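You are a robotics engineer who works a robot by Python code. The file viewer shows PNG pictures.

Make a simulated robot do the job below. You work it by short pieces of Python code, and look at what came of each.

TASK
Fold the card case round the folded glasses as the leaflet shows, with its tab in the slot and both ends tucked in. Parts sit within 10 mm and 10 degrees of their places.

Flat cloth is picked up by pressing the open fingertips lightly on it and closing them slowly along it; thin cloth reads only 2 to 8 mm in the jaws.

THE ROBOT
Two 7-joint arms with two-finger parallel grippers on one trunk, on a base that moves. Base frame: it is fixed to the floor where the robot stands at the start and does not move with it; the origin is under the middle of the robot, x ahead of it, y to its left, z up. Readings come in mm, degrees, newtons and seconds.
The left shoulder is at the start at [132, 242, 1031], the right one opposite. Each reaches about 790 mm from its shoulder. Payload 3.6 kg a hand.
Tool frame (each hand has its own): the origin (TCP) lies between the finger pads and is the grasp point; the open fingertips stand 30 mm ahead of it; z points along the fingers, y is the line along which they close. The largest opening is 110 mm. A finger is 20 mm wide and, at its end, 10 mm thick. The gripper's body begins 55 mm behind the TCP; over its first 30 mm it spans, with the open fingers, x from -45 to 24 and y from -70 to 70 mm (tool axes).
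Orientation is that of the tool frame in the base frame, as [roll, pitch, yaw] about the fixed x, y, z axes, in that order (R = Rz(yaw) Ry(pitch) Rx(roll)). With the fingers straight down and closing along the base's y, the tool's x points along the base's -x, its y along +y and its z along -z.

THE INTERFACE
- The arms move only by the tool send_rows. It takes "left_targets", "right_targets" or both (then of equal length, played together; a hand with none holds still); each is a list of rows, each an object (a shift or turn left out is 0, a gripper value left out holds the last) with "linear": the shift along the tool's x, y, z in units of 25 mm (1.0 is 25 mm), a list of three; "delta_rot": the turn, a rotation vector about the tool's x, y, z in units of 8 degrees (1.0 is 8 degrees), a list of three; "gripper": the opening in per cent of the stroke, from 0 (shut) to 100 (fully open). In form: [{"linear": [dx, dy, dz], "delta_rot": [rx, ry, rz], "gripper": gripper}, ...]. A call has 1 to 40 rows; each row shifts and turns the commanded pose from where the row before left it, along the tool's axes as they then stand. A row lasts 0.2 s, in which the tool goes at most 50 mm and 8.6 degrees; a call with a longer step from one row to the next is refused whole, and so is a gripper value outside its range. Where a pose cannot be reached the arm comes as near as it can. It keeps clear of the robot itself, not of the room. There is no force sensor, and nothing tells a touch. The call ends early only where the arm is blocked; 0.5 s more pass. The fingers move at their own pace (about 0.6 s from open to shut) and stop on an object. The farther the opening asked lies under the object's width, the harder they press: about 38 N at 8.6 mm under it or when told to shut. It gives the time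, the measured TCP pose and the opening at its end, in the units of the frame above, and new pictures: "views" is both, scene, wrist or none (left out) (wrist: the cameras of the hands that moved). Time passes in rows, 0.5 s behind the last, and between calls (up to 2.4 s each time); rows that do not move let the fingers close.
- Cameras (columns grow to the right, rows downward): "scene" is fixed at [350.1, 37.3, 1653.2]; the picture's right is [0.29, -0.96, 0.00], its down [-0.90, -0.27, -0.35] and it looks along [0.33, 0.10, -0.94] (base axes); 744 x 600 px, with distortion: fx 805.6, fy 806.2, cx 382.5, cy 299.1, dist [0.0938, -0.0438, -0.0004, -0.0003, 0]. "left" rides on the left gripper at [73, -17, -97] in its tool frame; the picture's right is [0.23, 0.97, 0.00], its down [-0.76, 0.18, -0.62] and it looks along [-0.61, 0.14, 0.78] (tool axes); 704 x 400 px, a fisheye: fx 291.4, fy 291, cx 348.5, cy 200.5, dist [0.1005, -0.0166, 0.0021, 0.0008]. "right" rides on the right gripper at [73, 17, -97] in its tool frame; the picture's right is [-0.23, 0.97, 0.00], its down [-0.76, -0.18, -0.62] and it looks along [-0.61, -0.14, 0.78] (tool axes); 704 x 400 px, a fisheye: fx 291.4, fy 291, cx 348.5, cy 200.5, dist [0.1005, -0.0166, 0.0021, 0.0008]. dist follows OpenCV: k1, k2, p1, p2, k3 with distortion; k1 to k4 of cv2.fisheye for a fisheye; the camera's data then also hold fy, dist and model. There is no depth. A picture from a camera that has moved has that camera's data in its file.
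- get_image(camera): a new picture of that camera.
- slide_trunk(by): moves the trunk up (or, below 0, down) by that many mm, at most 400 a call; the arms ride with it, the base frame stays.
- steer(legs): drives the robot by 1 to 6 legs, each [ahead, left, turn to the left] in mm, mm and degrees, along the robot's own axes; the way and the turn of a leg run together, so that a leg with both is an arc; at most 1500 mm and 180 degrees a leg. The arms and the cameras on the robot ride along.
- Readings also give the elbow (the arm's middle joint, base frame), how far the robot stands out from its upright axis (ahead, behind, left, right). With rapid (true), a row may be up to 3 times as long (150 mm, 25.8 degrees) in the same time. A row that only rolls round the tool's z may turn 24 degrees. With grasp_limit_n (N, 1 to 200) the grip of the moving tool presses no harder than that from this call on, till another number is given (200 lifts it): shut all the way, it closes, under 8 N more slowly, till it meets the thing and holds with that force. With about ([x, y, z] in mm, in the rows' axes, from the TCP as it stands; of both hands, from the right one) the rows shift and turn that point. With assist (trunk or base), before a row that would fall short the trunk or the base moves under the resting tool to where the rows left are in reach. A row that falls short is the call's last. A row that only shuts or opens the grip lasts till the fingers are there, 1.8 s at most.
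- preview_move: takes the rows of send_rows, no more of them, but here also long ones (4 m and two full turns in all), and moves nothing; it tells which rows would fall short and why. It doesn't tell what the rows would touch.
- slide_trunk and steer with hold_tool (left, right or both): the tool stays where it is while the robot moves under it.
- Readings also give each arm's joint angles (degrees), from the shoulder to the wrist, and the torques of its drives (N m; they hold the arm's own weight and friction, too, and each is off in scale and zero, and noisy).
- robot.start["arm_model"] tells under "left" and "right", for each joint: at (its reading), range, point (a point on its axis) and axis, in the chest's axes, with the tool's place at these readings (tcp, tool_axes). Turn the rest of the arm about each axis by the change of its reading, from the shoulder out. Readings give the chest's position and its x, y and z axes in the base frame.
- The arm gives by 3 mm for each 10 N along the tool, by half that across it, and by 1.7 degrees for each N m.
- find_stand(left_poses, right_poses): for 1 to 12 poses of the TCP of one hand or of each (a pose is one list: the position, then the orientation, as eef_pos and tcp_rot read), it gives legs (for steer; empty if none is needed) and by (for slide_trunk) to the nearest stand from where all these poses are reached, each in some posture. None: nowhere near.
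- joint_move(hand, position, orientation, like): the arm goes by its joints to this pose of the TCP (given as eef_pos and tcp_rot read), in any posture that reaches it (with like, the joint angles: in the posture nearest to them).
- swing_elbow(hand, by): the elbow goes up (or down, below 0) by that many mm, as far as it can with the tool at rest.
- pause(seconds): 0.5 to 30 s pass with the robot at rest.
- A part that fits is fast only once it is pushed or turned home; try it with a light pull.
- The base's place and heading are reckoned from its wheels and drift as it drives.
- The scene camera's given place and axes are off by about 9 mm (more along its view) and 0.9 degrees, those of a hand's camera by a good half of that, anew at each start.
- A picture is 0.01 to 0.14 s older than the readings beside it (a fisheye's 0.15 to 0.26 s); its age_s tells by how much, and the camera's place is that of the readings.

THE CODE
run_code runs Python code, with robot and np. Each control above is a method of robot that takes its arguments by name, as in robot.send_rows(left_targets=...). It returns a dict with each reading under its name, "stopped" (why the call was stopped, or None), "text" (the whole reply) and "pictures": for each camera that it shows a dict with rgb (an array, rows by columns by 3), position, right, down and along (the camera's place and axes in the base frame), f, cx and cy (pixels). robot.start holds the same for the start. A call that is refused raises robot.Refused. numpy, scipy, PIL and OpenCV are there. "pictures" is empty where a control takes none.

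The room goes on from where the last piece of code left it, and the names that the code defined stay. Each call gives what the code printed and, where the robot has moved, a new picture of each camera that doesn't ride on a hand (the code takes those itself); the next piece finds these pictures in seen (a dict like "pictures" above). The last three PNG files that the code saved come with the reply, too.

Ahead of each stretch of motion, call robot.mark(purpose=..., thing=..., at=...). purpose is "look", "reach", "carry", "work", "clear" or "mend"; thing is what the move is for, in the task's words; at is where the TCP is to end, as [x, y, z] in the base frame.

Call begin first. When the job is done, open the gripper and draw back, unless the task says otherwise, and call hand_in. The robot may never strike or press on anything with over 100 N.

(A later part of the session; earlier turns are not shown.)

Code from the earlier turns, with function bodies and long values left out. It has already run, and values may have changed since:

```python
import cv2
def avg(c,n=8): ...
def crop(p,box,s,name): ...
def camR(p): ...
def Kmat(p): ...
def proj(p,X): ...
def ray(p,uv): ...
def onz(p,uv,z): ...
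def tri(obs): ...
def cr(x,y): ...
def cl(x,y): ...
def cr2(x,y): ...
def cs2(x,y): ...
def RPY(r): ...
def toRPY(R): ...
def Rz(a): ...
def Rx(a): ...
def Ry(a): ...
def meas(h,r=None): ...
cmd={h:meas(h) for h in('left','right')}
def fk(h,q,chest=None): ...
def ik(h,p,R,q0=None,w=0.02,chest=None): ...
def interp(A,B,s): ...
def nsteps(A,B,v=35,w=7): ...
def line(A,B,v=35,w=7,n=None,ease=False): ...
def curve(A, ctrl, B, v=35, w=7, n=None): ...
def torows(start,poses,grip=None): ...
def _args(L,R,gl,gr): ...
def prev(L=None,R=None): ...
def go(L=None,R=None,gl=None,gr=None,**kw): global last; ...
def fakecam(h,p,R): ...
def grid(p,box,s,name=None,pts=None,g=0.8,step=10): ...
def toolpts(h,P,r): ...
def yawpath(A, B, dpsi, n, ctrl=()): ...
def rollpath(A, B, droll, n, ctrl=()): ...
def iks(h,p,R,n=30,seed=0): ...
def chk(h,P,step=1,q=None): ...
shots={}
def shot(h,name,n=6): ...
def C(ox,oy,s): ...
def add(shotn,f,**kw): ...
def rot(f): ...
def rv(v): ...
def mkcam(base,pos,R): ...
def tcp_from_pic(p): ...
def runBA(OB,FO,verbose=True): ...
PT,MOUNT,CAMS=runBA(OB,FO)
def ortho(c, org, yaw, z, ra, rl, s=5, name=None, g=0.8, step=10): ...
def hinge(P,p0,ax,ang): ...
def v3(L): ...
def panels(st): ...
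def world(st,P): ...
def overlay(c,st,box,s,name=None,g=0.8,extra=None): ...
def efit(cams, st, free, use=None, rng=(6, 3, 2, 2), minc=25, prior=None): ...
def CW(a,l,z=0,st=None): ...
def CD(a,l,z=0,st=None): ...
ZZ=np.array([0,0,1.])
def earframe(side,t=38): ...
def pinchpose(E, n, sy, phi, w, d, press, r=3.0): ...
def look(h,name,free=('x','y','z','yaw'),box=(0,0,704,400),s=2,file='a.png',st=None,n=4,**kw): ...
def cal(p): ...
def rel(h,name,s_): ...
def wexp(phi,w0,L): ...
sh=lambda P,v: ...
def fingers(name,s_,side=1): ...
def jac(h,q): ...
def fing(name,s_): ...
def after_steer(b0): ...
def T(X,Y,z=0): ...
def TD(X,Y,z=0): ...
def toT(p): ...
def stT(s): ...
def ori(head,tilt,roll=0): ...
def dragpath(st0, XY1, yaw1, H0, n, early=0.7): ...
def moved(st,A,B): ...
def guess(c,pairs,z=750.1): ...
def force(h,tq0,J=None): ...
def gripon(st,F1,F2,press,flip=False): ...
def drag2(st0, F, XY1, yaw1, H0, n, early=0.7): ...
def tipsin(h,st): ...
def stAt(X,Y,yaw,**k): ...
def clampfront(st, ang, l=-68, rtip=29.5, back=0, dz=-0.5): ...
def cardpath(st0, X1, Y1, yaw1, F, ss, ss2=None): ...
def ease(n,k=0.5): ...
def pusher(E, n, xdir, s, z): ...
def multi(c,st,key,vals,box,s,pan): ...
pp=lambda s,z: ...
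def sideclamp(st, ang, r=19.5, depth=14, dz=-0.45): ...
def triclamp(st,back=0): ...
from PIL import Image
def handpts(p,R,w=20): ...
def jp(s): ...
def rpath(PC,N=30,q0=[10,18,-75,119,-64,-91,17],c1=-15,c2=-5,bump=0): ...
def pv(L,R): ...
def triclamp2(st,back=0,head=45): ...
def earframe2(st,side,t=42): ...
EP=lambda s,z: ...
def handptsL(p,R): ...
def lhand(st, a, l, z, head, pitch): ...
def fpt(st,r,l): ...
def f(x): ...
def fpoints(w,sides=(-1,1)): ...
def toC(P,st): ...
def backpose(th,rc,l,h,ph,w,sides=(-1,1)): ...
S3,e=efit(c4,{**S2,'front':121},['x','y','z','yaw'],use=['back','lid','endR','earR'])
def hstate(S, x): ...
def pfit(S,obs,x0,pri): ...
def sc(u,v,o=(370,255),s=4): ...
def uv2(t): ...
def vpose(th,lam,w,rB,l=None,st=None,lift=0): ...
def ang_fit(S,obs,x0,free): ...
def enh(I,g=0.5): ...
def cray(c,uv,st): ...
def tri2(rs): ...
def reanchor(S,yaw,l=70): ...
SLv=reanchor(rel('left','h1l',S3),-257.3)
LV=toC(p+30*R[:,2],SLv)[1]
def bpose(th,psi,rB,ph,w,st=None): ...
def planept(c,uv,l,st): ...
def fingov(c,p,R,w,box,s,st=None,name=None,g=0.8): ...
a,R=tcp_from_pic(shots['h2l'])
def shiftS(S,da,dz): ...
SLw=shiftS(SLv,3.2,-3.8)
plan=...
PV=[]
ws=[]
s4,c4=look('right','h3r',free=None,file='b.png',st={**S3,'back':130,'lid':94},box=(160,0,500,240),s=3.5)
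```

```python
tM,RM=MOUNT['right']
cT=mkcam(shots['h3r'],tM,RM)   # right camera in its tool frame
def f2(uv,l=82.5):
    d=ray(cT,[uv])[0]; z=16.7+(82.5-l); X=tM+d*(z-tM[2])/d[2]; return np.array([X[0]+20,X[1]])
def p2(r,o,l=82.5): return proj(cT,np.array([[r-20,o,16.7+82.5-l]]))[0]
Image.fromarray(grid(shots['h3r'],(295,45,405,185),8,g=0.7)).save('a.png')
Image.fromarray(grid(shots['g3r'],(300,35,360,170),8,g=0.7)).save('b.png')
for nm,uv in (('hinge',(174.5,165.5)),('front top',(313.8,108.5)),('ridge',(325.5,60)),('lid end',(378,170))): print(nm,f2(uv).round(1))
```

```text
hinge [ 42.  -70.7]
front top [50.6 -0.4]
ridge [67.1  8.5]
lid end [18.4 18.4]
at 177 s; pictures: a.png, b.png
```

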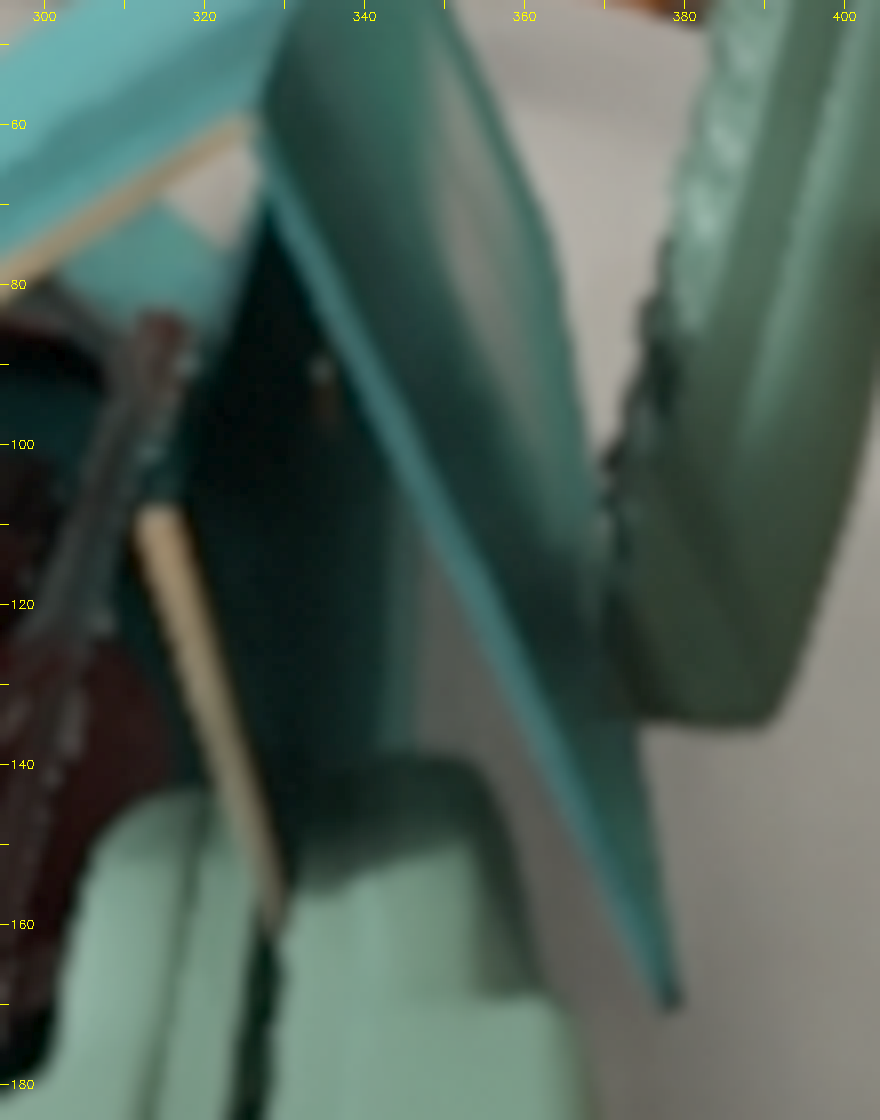

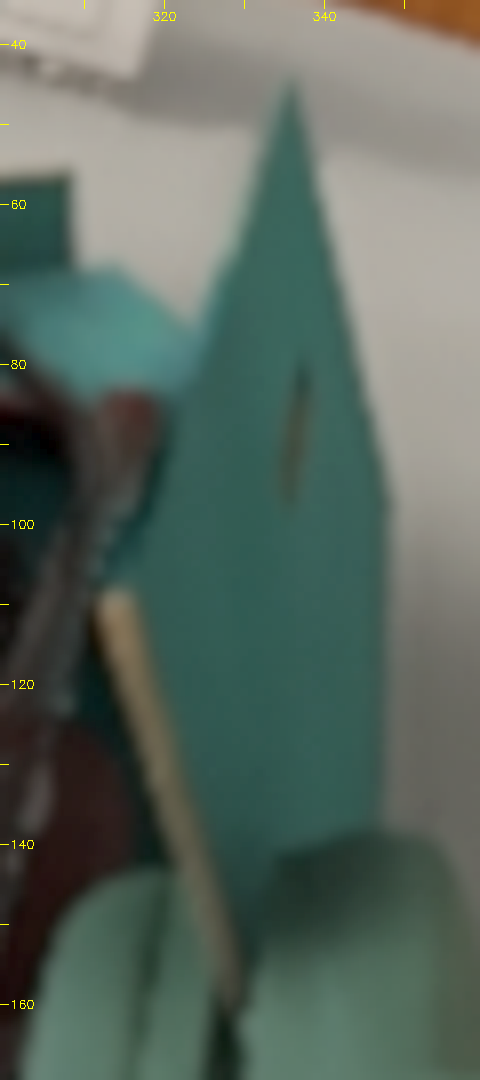

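```python
HBk=np.array([42.0,-70.7]); LBk=83.1; LL=49.7
M2=np.array([[0.51,-0.86],[0.86,0.51]])   # (r,out)->(a,z)
def ridge_for(E):
    d=np.linalg.norm(E-HBk); u=(E-HBk)/d; x=(LBk**2-LL**2+d*d)/(2*d); h=np.sqrt(LBk**2-x*x); return HBk+u*x+h*np.array([u[1],-u[0]])
Bn=f2((372,134),73); An=f2((222,109),72.2); print('B',Bn,'A',An,np.linalg.norm(Bn-An))
E0=np.array([18.4,18.4]); P0=ridge_for(E0); print(P0)
u=(E0-P0)/LL; rB=(Bn-P0)@u; nB=(Bn-P0)@[u[1],-u[0]]; print('rB',rB,nB)
def Bof(E,rB=rB): P=ridge_for(E); u=(E-P)/LL; return P+rB*u
def backgap(A,E): P=ridge_for(E); u=(P-HBk)/LBk; return (A-HBk)@[u[1],-u[0]]-0.45,(P-A)@u
print('A gap',backgap(An,E0))
p,R=cmd['left']; w0=61.0; Bc0=toC(p+R@[0,w0/2,30],SLv)[[0,2]]; ph0=83.5
def Bcmd(Bc,ph,w):
    c=Bc-w/2*uv2(90+ph)[0]; return lhand(SLv,c[0],LV,c[1],-90,ph)
PV=[];ws=[]
for E,ph,w in [((22,16.5),84,57.5),((26.5,15),84.5,53),((31,13.8),85,48.5),((34.5,13.2),85.5,45),((36.2,13),86,45)]:
    E=np.array(E,float); dB=Bof(E)-Bof(E0); Bc=Bc0+M2@dB; PV.append(Bcmd(Bc,ph,w)); ws.append(w)
    A=Bn+dB-w*(M2.T@uv2(90+ph)[0])+(An-(Bn-w0*(M2.T@uv2(90+ph0)[0])))
    print(E,ridge_for(E).round(1),Bc.round(1),np.round(backgap(A,E),1))
```

```text
B [30.9  18.59] A [ 57.38 -41.13] 65.32754020981322
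[67.11  8.52]
rB 37.48746091867916 2.6703632052642776
A gap (np.float64(5.275392662778006), np.float64(50.26864840492279))
[22.  16.5] [70.8  7.2] [-31.1  37.7] [ 5.6 47.6]
[26.5 15. ] [75.3  5.4] [-27.5  40.8] [ 5.3 43.6]
[31.  13.8] [79.6  3.4] [-24.   43.9] [ 4.3 39.4]
[34.5 13.2] [82.8  1.7] [-21.5  46.4] [ 3.1 36. ]
[36.2 13. ] [84.4  0.8] [-20.3  47.6] [ 4.  35.1]
at 177 s; pictures: none, as the robot has not moved
```

```python
robot.mark(purpose='work',thing='tab of the card case',at=[float(v) for v in PV[-1][0]])
go(PV+[PV[-1]],None,gl=ws+[ws[-1]])
def view(name,file='a.png',box=(270,0,390,175),s=7,g=0.7):
    p=shot('right',name,6); a=grid(p,box,s,g=g)
    def ln(pts,col):
        uv=(np.array([p2(*q) for q in pts])+.5-box[:2])*s; cv2.polylines(a,[(uv*16).astype(np.int32)],False,col,1,cv2.LINE_AA,4)
    for r in (31.4,35.4): ln([(r,o) for o in (-3,4,8,14)],(255,0,0))
    ln([(r,0) for r in (30,50,70,90)],(255,255,0)); ln([(r,10) for r in (30,35,40)],(255,255,0))
    Image.fromarray(a).save(file); return p
view('i1')
crop(shots['i1'],(160,0,440,220),4,'b.png')
```

```text
left at [539.6 -41.5 828. ] err [-1.4 -0.5  0.8] [ 0.  -0.2  0.2] w 44.9 q [94.5, 11.9, -77.5, 99.8, 119.7, -120.5, -53.7] tq [14.53, -1.28, 6.3, 1.11, -0.04, -0.07, 0.0]
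t 178.7 chest [170.1, -111.5, 1037.1]
at 179 s; pictures: scene, a.png, b.png
```

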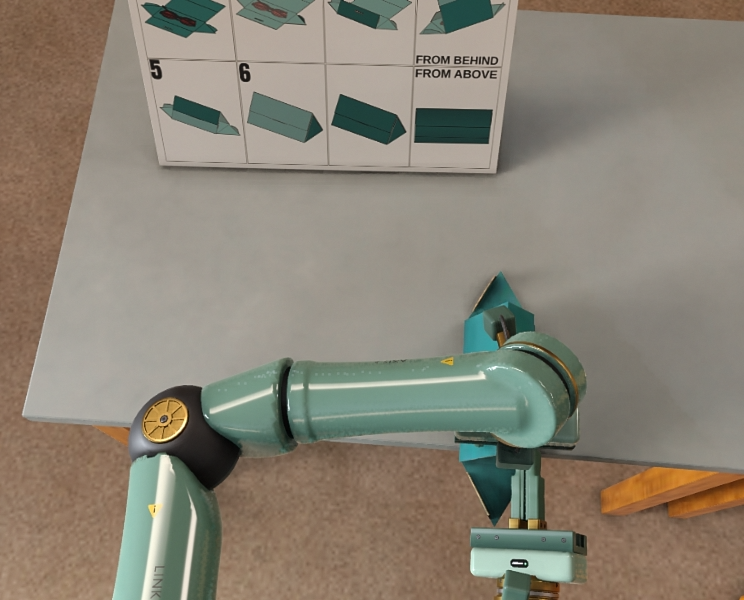

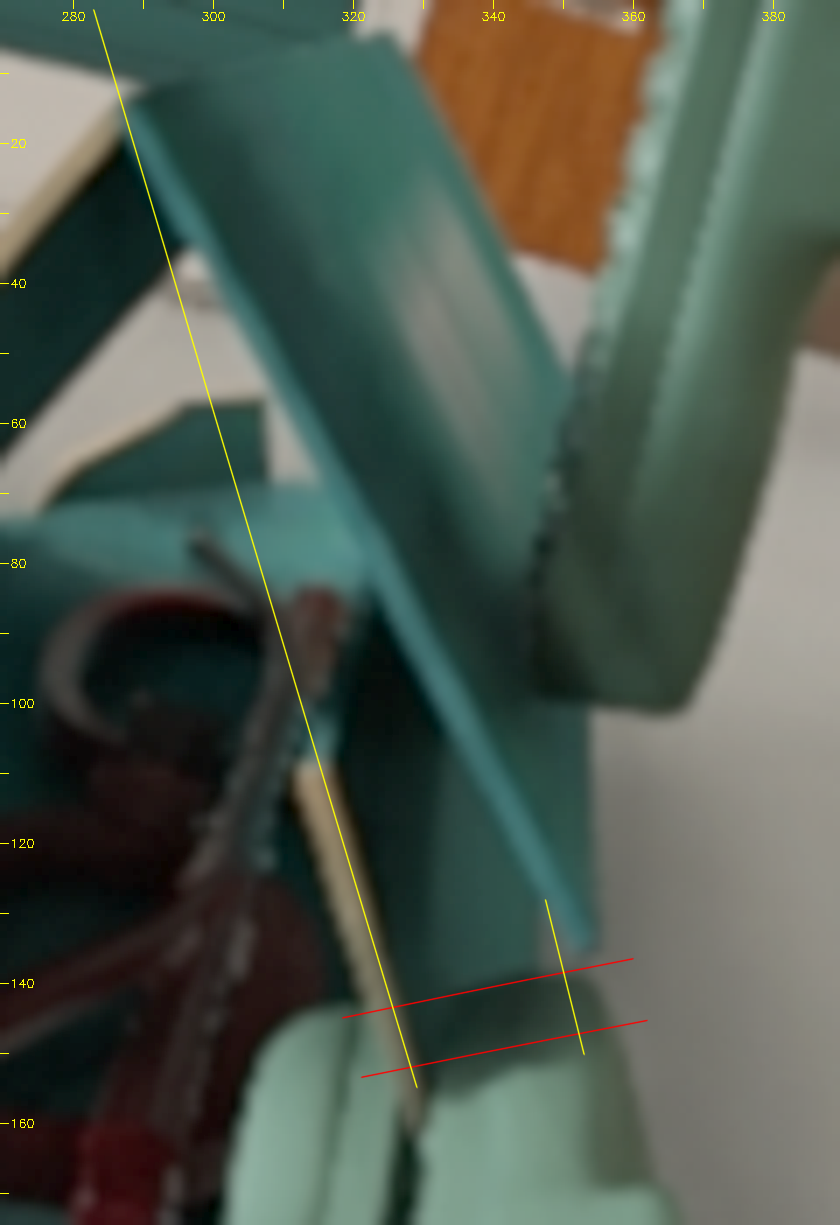

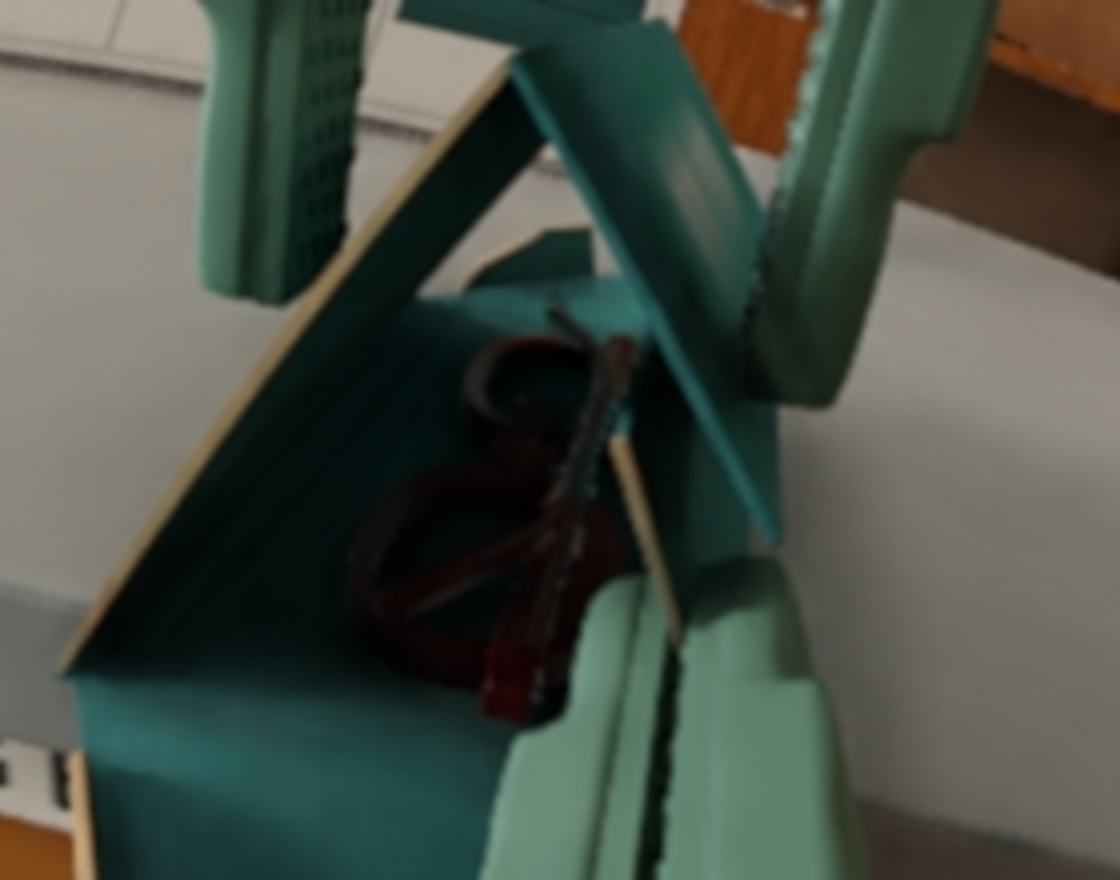

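```python
E1=f2((353,134.3)); print(E1,f2((287,13.5)),ridge_for(E1))
p,R=cmd['left']; w0=45; Bc0=toC(p+R@[0,w0/2,30],SLv)[[0,2]]
PV=[];ws=[]
for E,ph,w in [((36.3,9.5),86.5,45),((35.6,7.5),87,41.5),((35.2,6),87.5,41.5)]:
    E=np.array(E,float); dB=Bof(E)-Bof(E1); Bc=Bc0+M2@dB; PV.append(Bcmd(Bc,ph,w)); ws.append(w); print(Bc.round(1))
robot.mark(purpose='work',thing='tab of the card case',at=[float(v) for v in PV[-1][0]])
go(PV+[PV[-1]],None,gl=ws+[ws[-1]])
view('i2')
crop(shots['i2'],(160,0,440,220),4,'b.png')
```

```text
[36.87 11.55] [85.62  0.13] [85.27  0.25]
[-19.2  46.5]
[-18.3  45.2]
[-17.5  44.3]
left at [539.8 -40.4 824.4] err [-1.1  0.3 -0.2] [-0.  -0.   0.2] w 40.9 q [95.2, 11.4, -78.6, 99.0, 120.6, -121.3, -53.1] tq [13.77, -1.88, 5.71, 1.71, 0.04, 0.03, 0.11]
t 179.8 chest [170.1, -111.5, 1037.1]
at 180 s; pictures: scene, a.png, b.png
```

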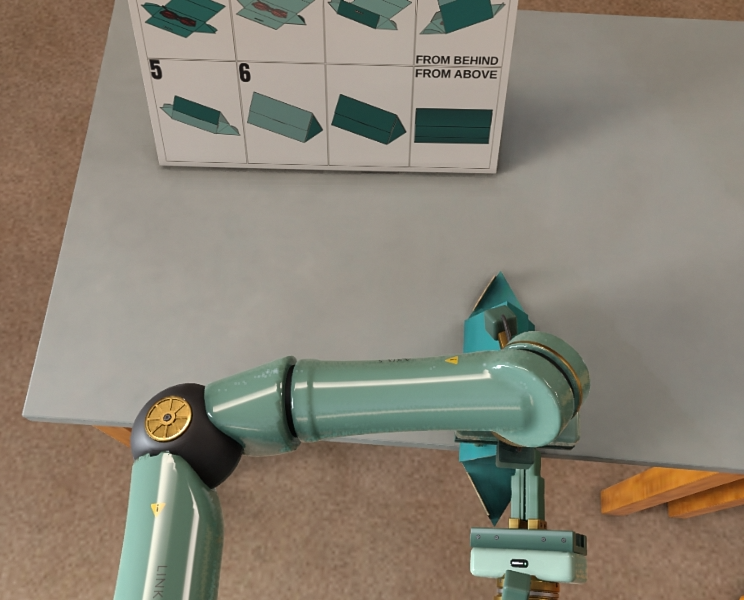

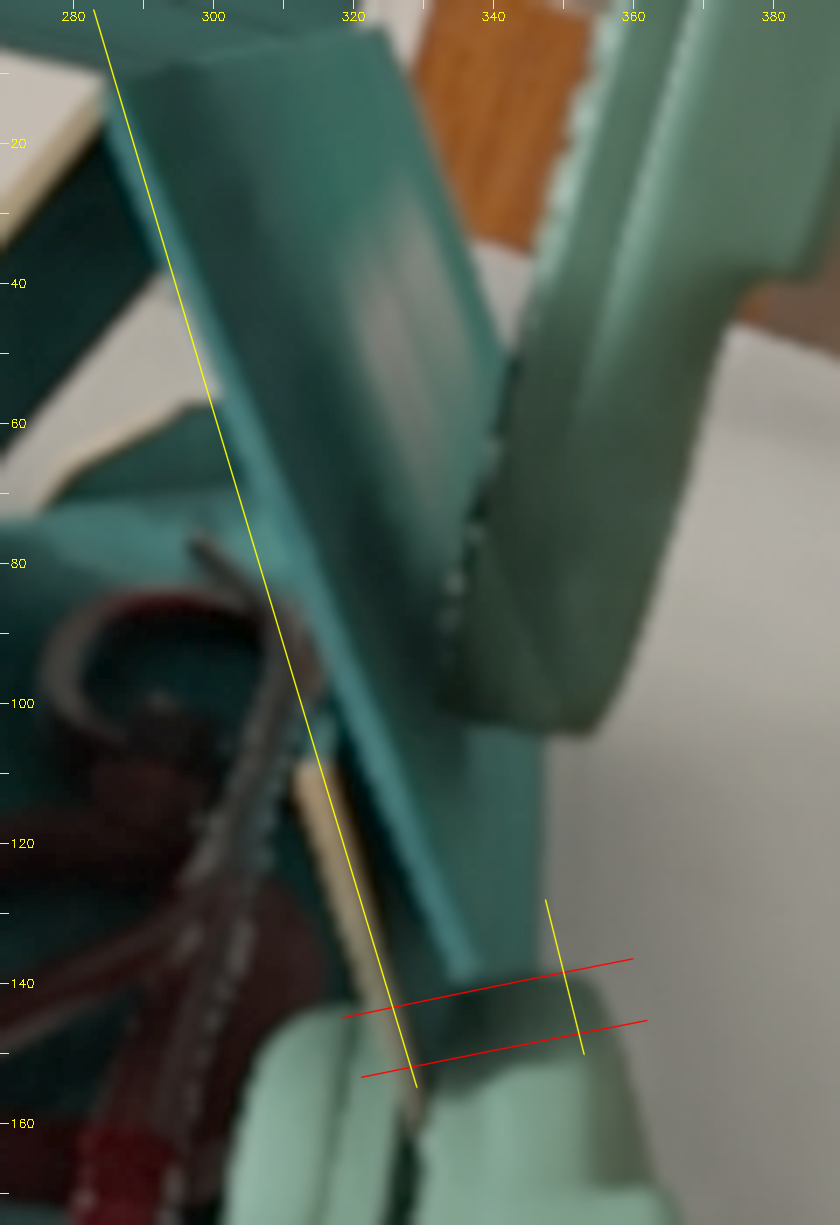

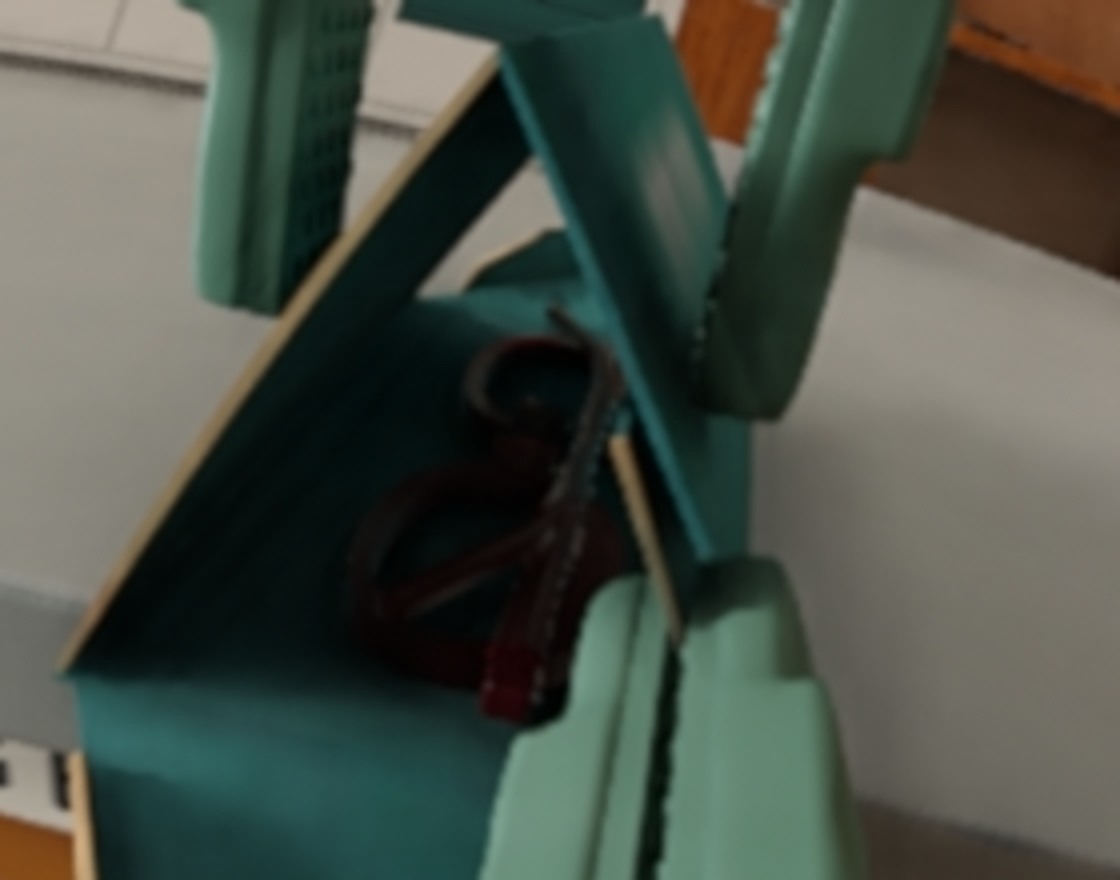

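```python
p,R=cmd['left']; c_=toC(p+30*R[:,2],SLv)
P=lhand(SLv,c_[0]+0.2,LV,c_[2]-1.6,-90,88)
robot.mark(purpose='work',thing='tab of the card case',at=[float(v) for v in P[0]])
go([P,P,P],None,gl=[38,38,38])
view('i3')
crop(shots['i3'],(160,0,440,220),4,'b.png')
```

```text
left at [541.2 -42.4 822.5] err [ 0.3 -1.6 -0.5] [-0.1 -0.1  0.2] w 38.4 q [95.2, 11.2, -78.9, 98.8, 120.3, -121.3, -53.1] tq [14.7, -1.02, 6.51, 1.56, -0.01, 0.01, 0.05]
t 181.1 chest [170.1, -111.5, 1037.1]
at 181 s; pictures: scene, a.png, b.png
```

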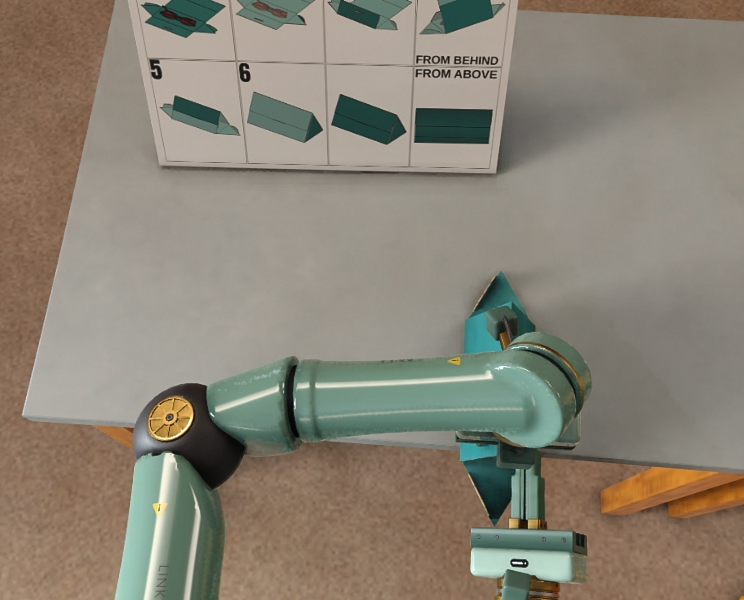

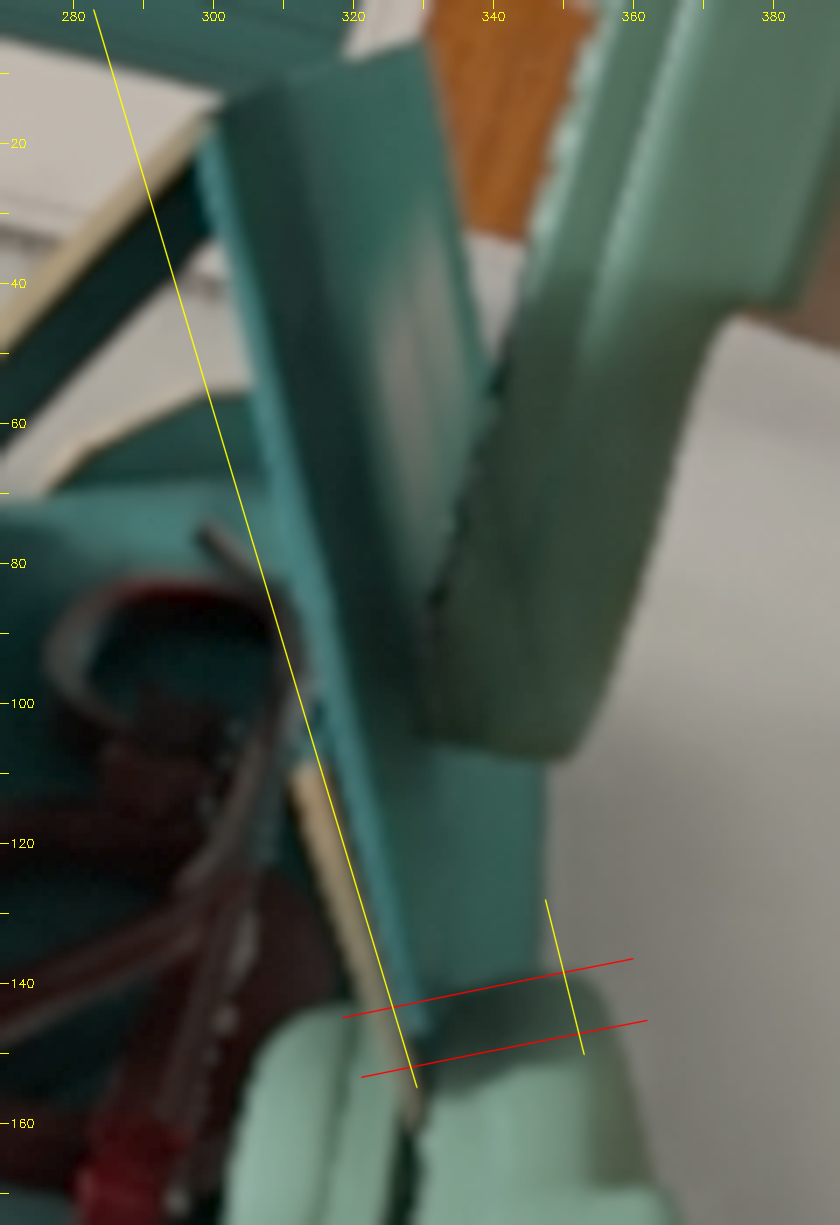

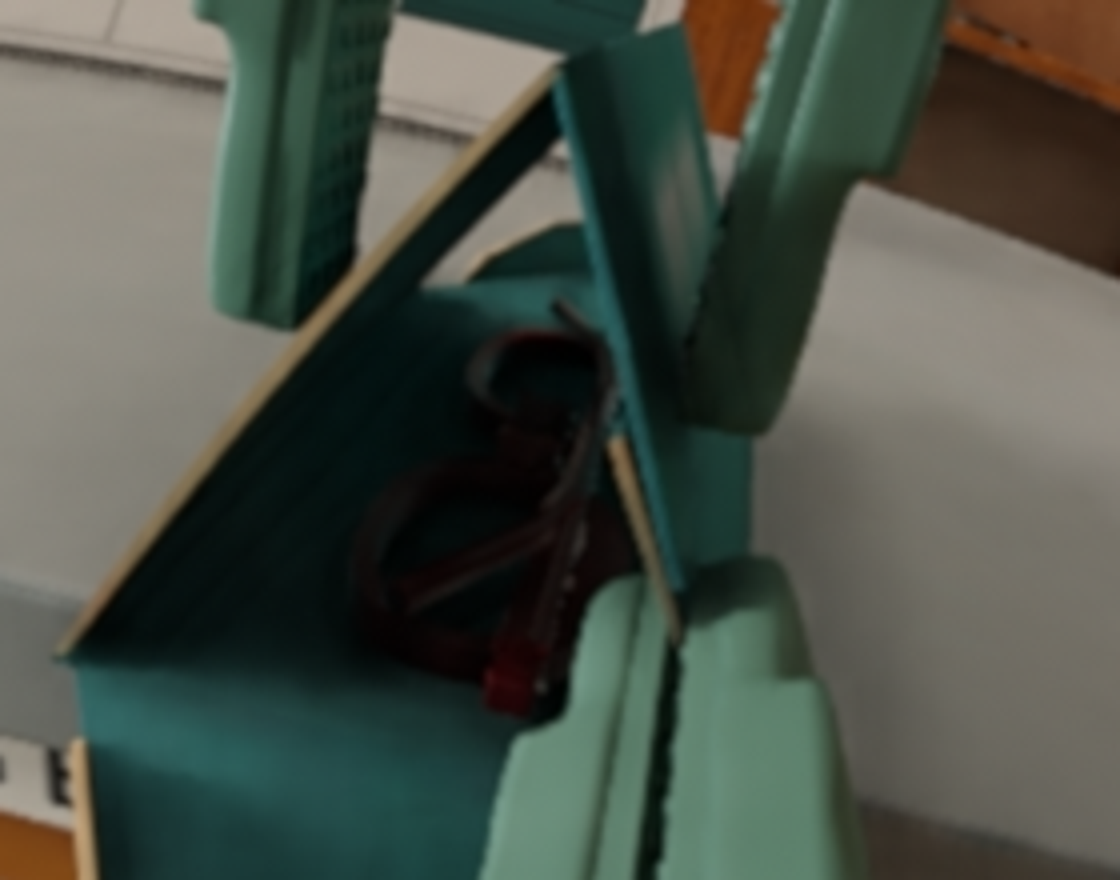

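```python
robot.mark(purpose='work',thing='tab of the card case',at=[float(v) for v in P[0]])
go([P],None,gl=[45])
view('i4')
crop(shots['i4'],(160,0,440,220),4,'b.png')
```

```text
left at [541.1 -42.2 822.1] err [ 0.2 -1.4 -0.9] [-0.1 -0.1  0.2] w 45.1 q [94.3, 11.0, -78.0, 98.7, 120.3, -122.6, -52.6] tq [15.25, -1.34, 6.65, 1.3, 0.13, 0.0, 0.01]
t 181.7 chest [170.1, -111.5, 1037.4]
at 182 s; pictures: scene, a.png, b.png
```

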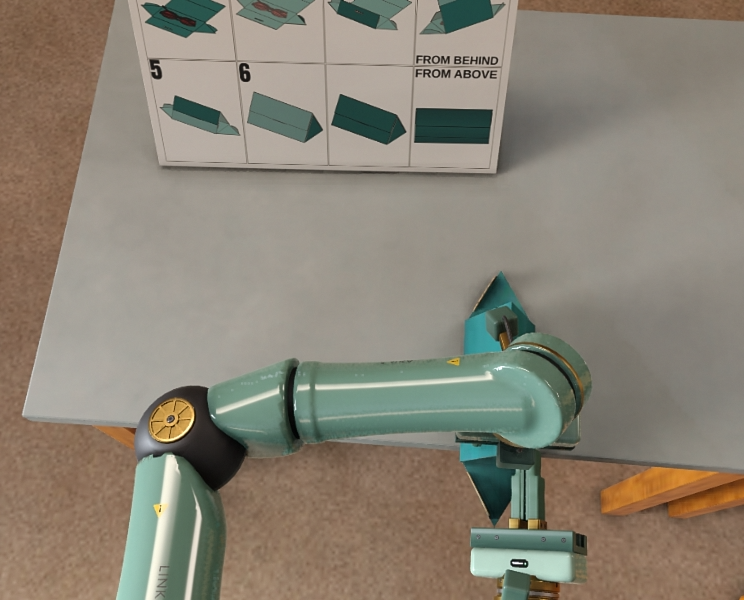

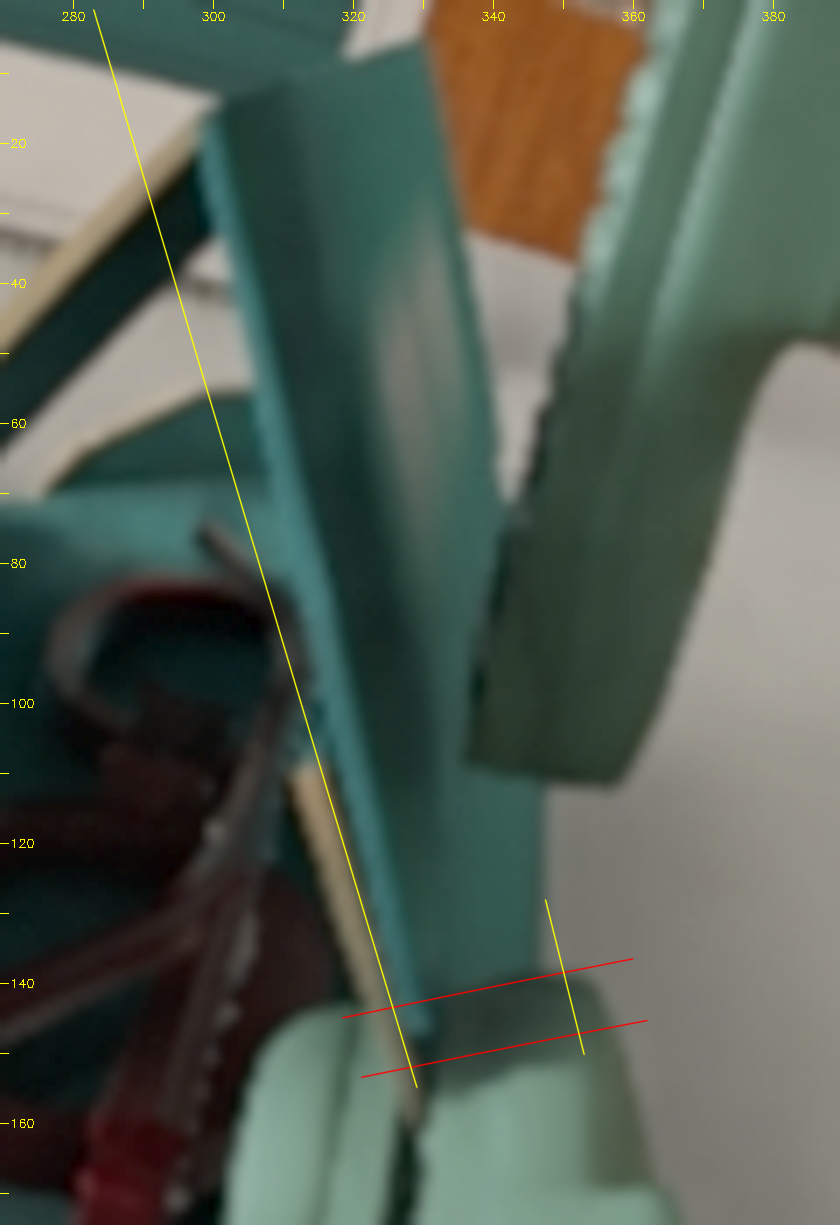

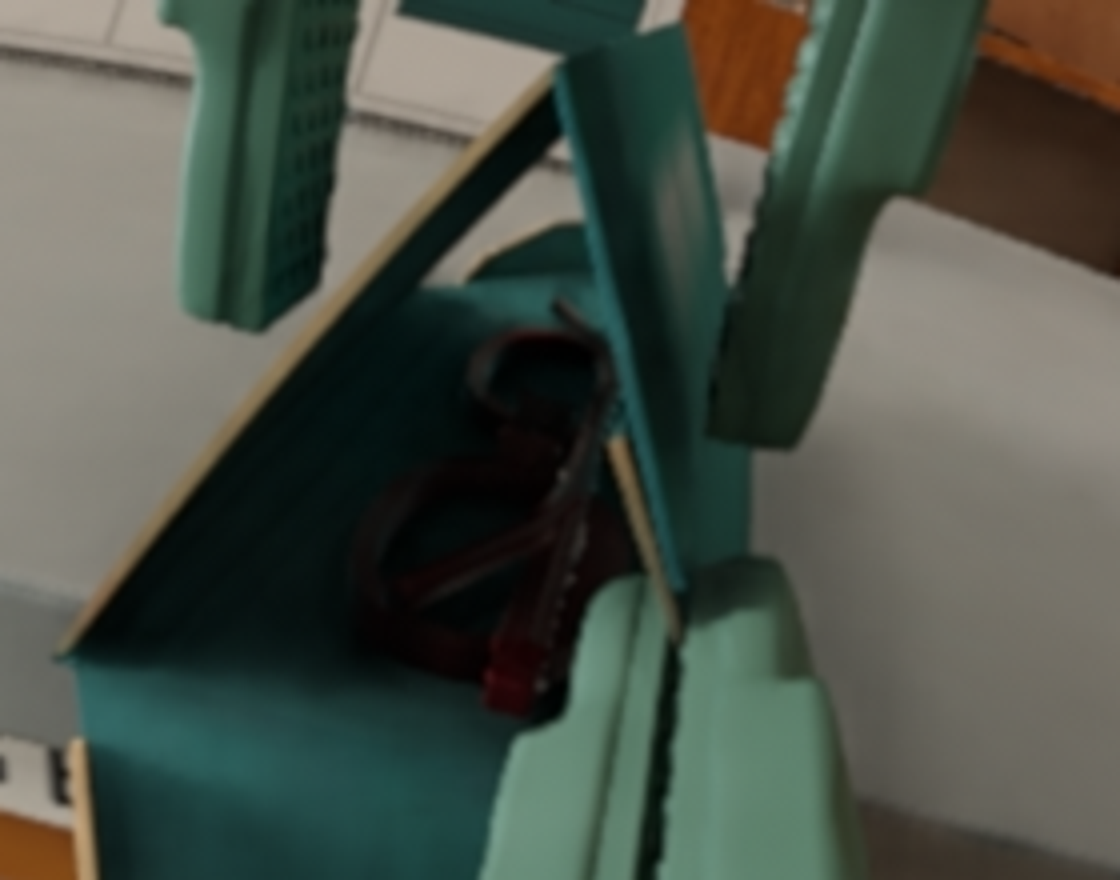

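```python
hb=f2((174.3,163.2)); rg=f2((298,15.3)); le=f2((329.6,146.5)); print(hb,rg,le)
FA=180-np.degrees(np.arctan2(-hb[1],hb[0])); 
def ang(v): return np.degrees(np.arctan2(v[1],v[0]))
print('front',FA,'back',ang(rg-hb)-ang(hb),'lid',ang(le-rg)-ang(rg-hb))
BK=120.5; LD=116.5
CL=dict(front=FA,back=BK,lid=LD,tab=90,earR=89,earL=89)
SU={**stAt(61,9,-270+28),**CL}; SU['z']=750.1+65
RU=sideclamp(SU,FA,r=20,depth=13.3); R0=cmd['right']
print(toT(R0[0]),toT(RU[0]))
def endpose(st,side,eps,a0,r0,head,ph,w=0,hand=lhand,clip=True):
    e=np.radians(eps); H=np.array([0,82.7*side,-0.45]); u=np.array([0,side*np.cos(e),np.sin(e)]); m=np.array([0,side*np.sin(e),-np.cos(e)])
    c=H+u*r0+m*15+[a0,0,0]; p,R=hand(st,*c,head,ph); Q=toC(p+fpoints(w)@R.T,st)-H
    rr=Q@u; ok=(rr>0)&(np.abs(Q[:,0])<38*(1-rr/66.3)); d=Q[ok]@m; k=d.argmin(); c=c-m*(d[k]-0.45)
    return hand(st,*c,head,ph),(Q[ok][k][0].round(1),rr[ok][k].round(1))
EPS=[0,6,14,23,32,41,50,58,66,73,79,84,88,91]
PE=[]
for e in EPS:
    P,ct=endpose(SU,-1,e,np.interp(e,[0,90],[2,-3]),np.interp(e,[0,90],[36,33]),-118,20); PE.append(P)
    Hh=handptsL(*P); print(e,toC(Hh[0],SU).round(1),ct,'low',toT(Hh[2:6][Hh[2:6,2].argmin()]).round())
E0p=sh(PE[0],-ZZ*7); Est=sh(E0p,-E0p[1][:,2]*0+CD(0.868,-0.496,0,SU)*32)
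L0=cmd['left']
PLm=[sh(L0,ZZ*8),sh(L0,ZZ*24)]; PLm+=curve(PLm[-1],[L0[0]+TD(0,10,75),T(150,170,150),Est[0]+TD(0,30,10)],Est,n=20)
PRm=[R0]*6+curve(R0,[R0[0]+ZZ*25],RU,n=14)+[RU]*2
for (p,R),(p2_,R2) in list(zip(PLm,PRm))[::2]:
    Hh=handptsL(p,R); print('L tip',toT(Hh[0]).round(),'low',toT(Hh[2:6][Hh[2:6,2].argmin()]).round(),'R',toT(p2_).round())
print(pv(PLm+[E0p]+PE,PRm+[RU]*(1+len(PE))))
```

```text
[ 43.16 -70.09] [84.04  3.49] [33.66  1.22]
front 121.62379283769886 back 119.31867457011535 lid -238.3676282214757
[-34.43 -40.45  16.18] [-12.26 -64.51  81.58]
0 [   2.  -118.7  -16.5] (np.float64(18.6), np.float64(33.5)) low [120. 184.  17.]
6 [   1.7 -119.7  -10.5] (np.float64(11.6), np.float64(31.1)) low [121. 185.  23.]
14 [   1.2 -120.6   -5.8] (np.float64(11.2), np.float64(32.8)) low [122. 185.  28.]
23 [   0.7 -120.8   -0.1] (np.float64(10.7), np.float64(34.7)) low [122. 184.  33.]
32 [   0.2 -120.     5.8] (np.float64(10.2), np.float64(36.6)) low [122. 183.  39.]
41 [  -0.3 -118.2   11.5] (np.float64(4.7), np.float64(35.2)) low [120. 182.  45.]
50 [  -0.8 -115.5   16.8] (np.float64(4.2), np.float64(37.0)) low [118. 180.  50.]
58 [  -1.2 -112.2   21.3] (np.float64(3.8), np.float64(38.6)) low [116. 179.  55.]
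66 [  -1.7 -108.2   25.2] (np.float64(1.4), np.float64(37.8)) low [112. 176.  59.]
73 [  -2.1 -104.3   28.1] (np.float64(1.0), np.float64(39.0)) low [109. 174.  61.]
79 [  -2.4 -100.5   30.1] (np.float64(0.6), np.float64(40.0)) low [106. 172.  64.]
84 [ -2.7 -97.1  31.4] (np.float64(0.4), np.float64(40.8)) low [103. 170.  65.]
88 [ -2.9 -94.3  32.2] (np.float64(0.1), np.float64(41.4)) low [101. 169.  66.]
91 [ -3.  -92.3  32.7] (np.float64(-0.1), np.float64(38.8)) low [ 99. 168.  66.]
L tip [ 3. -8. 51.] low [-42.  65. 148.] R [-34. -40.  16.]
L tip [ 4. -7. 74.] low [-41.  70. 169.] R [-34. -40.  16.]
L tip [13.  4. 87.] low [-32.  89. 175.] R [-34. -40.  16.]
L tip [29. 20. 96.] low [-15. 114. 174.] R [-34. -41.  19.]
L tip [ 50.  40. 101.] low [  5. 143. 165.] R [-33. -42.  28.]
L tip [ 74.  61. 102.] low [ 29. 173. 151.] R [-31. -44.  39.]
L tip [98. 82. 99.] low [ 53. 200. 130.] R [-27. -49.  51.]
L tip [123. 100.  91.] low [ 78. 222. 104.] R [-22. -54.  62.]
L tip [144. 113.  77.] low [ 99. 235.  74.] R [-17. -59.  72.]
L tip [159. 115.  59.] low [114. 236.  42.] R [-14. -63.  79.]
L tip [165. 105.  45.] low [120. 224.  17.] R [-12. -65.  82.]
every row is in reach
at 182 s; pictures: scene
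```

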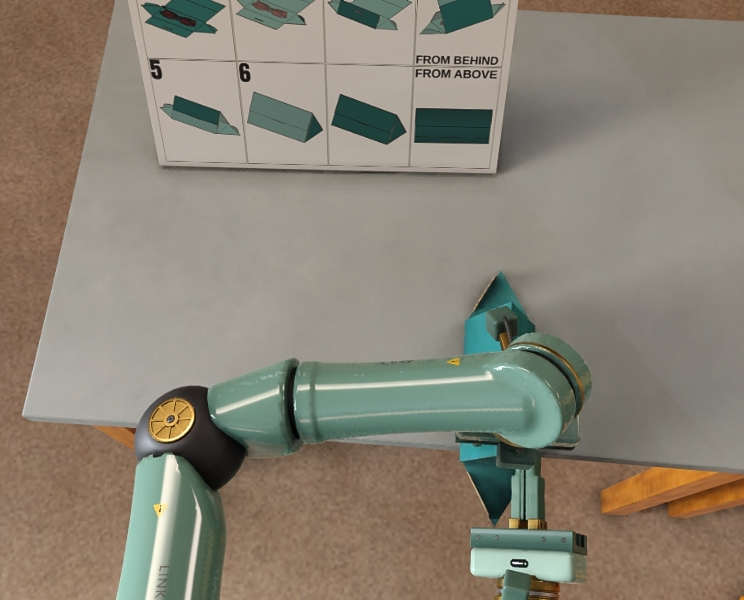

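```python
CL=dict(front=121.6,back=119.3,lid=121.6,tab=90,earR=89,earL=89)
SU={**stAt(61,9,-270+28),**CL}; SU['z']=750.1+72
RU=sideclamp(SU,121.6+0.8,r=20,depth=13.3)
P0_,_=endpose(SU,-1,0,2,36,-118,20); E0p=sh(P0_,-ZZ*7); Est=sh(E0p,CD(0.868,-0.496,0,SU)*32)
PLm=[sh(L0,ZZ*8),sh(L0,ZZ*24)]; PLm+=curve(PLm[-1],[L0[0]+TD(0,10,75),T(150,170,155),Est[0]+TD(0,30,10)],Est,n=20)+[Est]*2
PRm=[R0]*6+curve(R0,[R0[0]+ZZ*28],RU,n=15)+[RU]*3
robot.mark(purpose='reach',thing='far end of the card case',at=[float(v) for v in Est[0]])
go(PLm,PRm,gl=[50]*6+[0]*(len(PLm)-6),gr=0,grasp_limit_n=38)
s5,c5=look('left','j1l',free=None,file='a.png',st=SU)
crop(shot('right','j1r',4),(160,0,440,220),4,'b.png')
```

```text
left at [668.6 126.  808.3] err [-1.6  0.1 -0.6] [-0.   0.1  0.3] w 0.0 q [64.4, 19.5, -24.0, 61.2, 130.6, -101.3, -135.0] tq [16.27, 1.88, 3.15, 5.37, 0.89, 0.62, 0.03]
right at [541.  -99.4 838.4] err [ 2.3  0.4 -0.1] [ 0.3  0.3 -0.1] w 1.0 q [24.9, 36.8, -52.0, 137.2, 127.5, 49.1, 17.2] tq [5.84, 1.24, 1.22, 4.88, -0.49, -0.64, -0.09]
t 186.8 chest [172.2, -112.9, 1038.1]
at 187 s; pictures: scene, a.png, b.png
```

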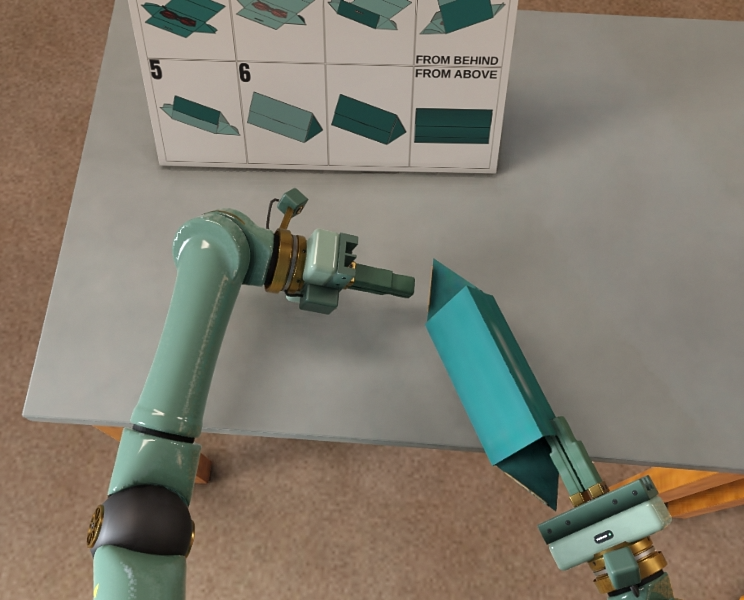

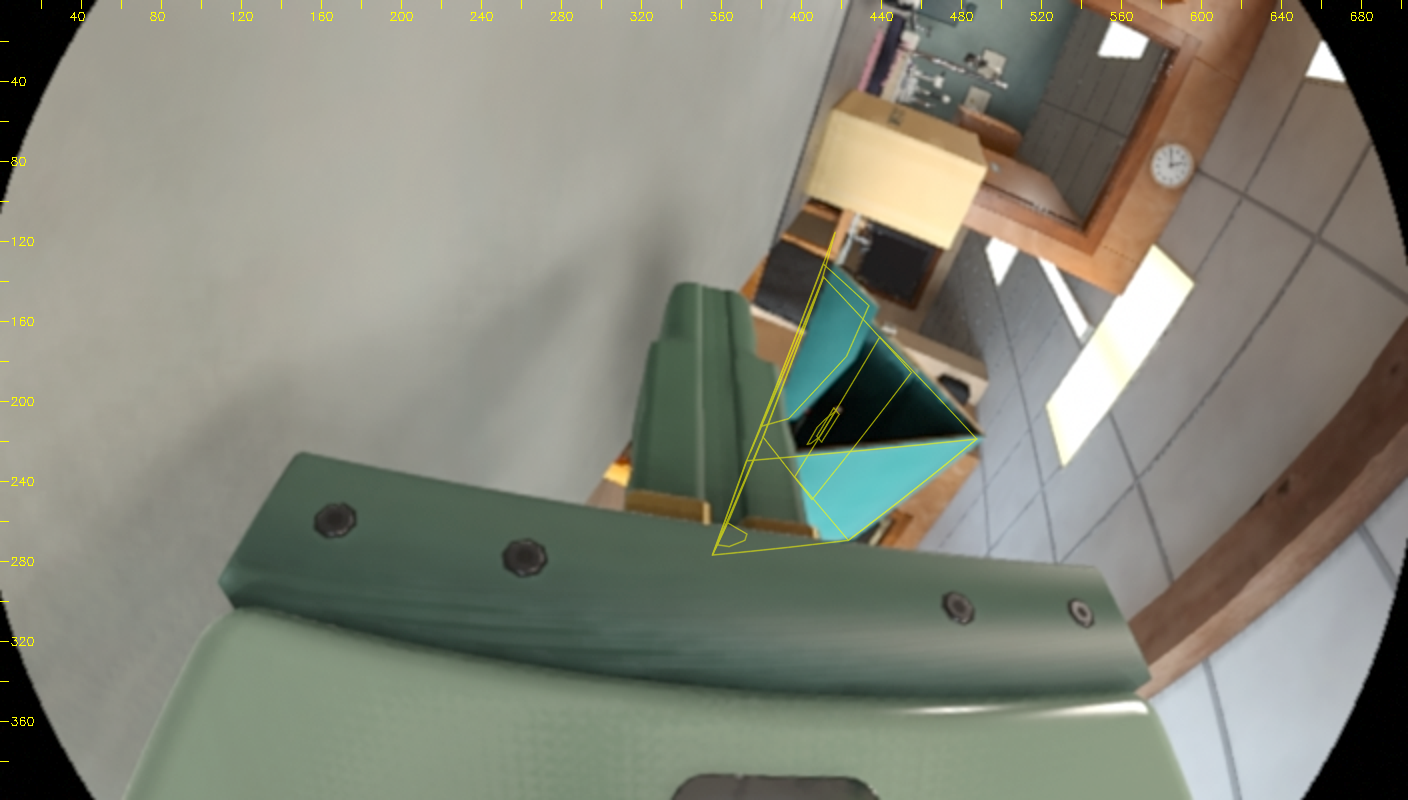

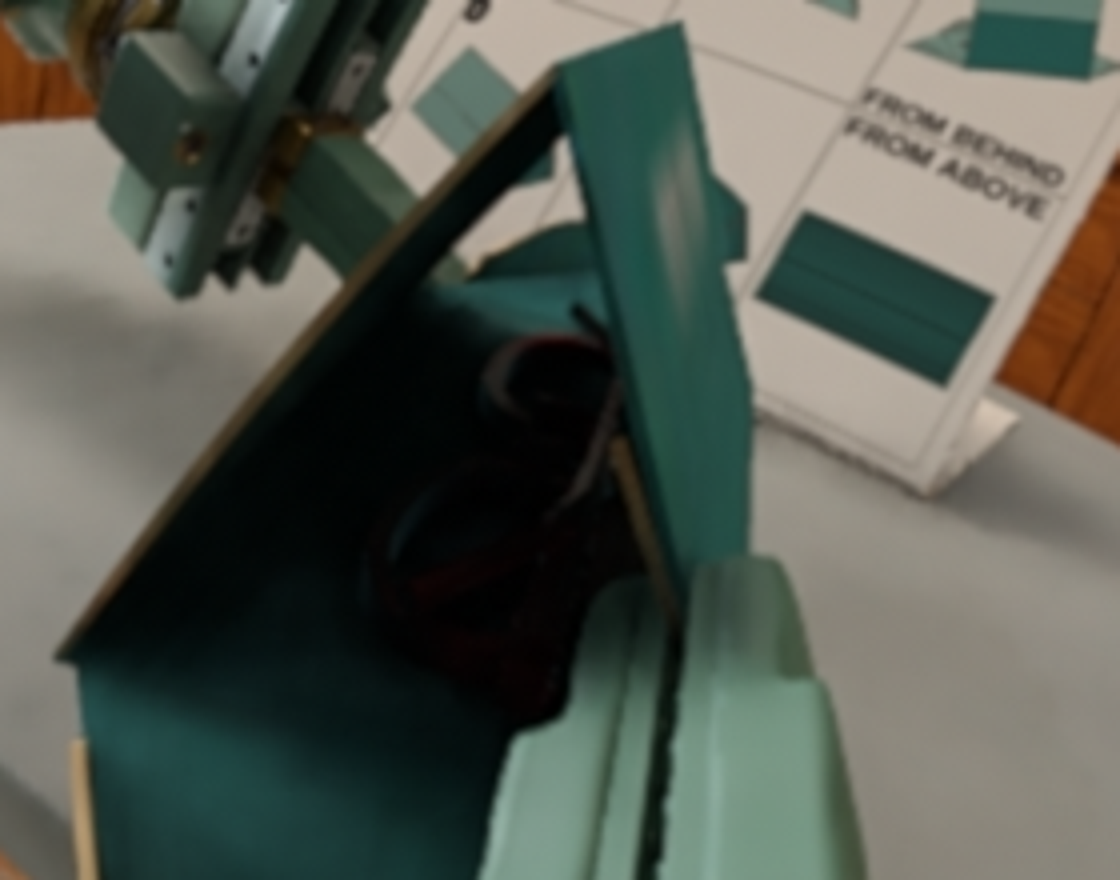

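```python
pj=shot('right','j1r',24)
def enh(p,g=0.5,gain=1,box=(235,60,335,195),s=5):
    a=p['rgb'].astype(float)[box[1]:box[3],box[0]:box[2]]; a=255*np.clip(gain*a/255.,0,1)**g
    a=cv2.resize(a.astype(np.uint8),None,fx=s,fy=s,interpolation=cv2.INTER_CUBIC)
    for u in range((box[0]//10+1)*10,box[2],10): cv2.line(a,(int((u+.5-box[0])*s),0),(int((u+.5-box[0])*s),6),(255,255,0),1); cv2.putText(a,str(u),(int((u+.5-box[0])*s)-10,18),0,0.35,(255,255,0),1)
    for v in range((box[1]//10+1)*10,box[3],10): cv2.line(a,(0,int((v+.5-box[1])*s)),(6,int((v+.5-box[1])*s)),(255,255,0),1); cv2.putText(a,str(v),(8,int((v+.5-box[1])*s)+3),0,0.35,(255,255,0),1)
    return a
Image.fromarray(np.hstack([enh(shots['f3r'],0.8),enh(shots['i4'],0.6,2.5),enh(pj,0.55,4)])).save('a.png')
pl=shot('left','j1l',24)
Image.fromarray(enh(pl,0.55,3,(385,110,500,245),7)).save('b.png')
```

```text
at 187 s; pictures: a.png, b.png
```

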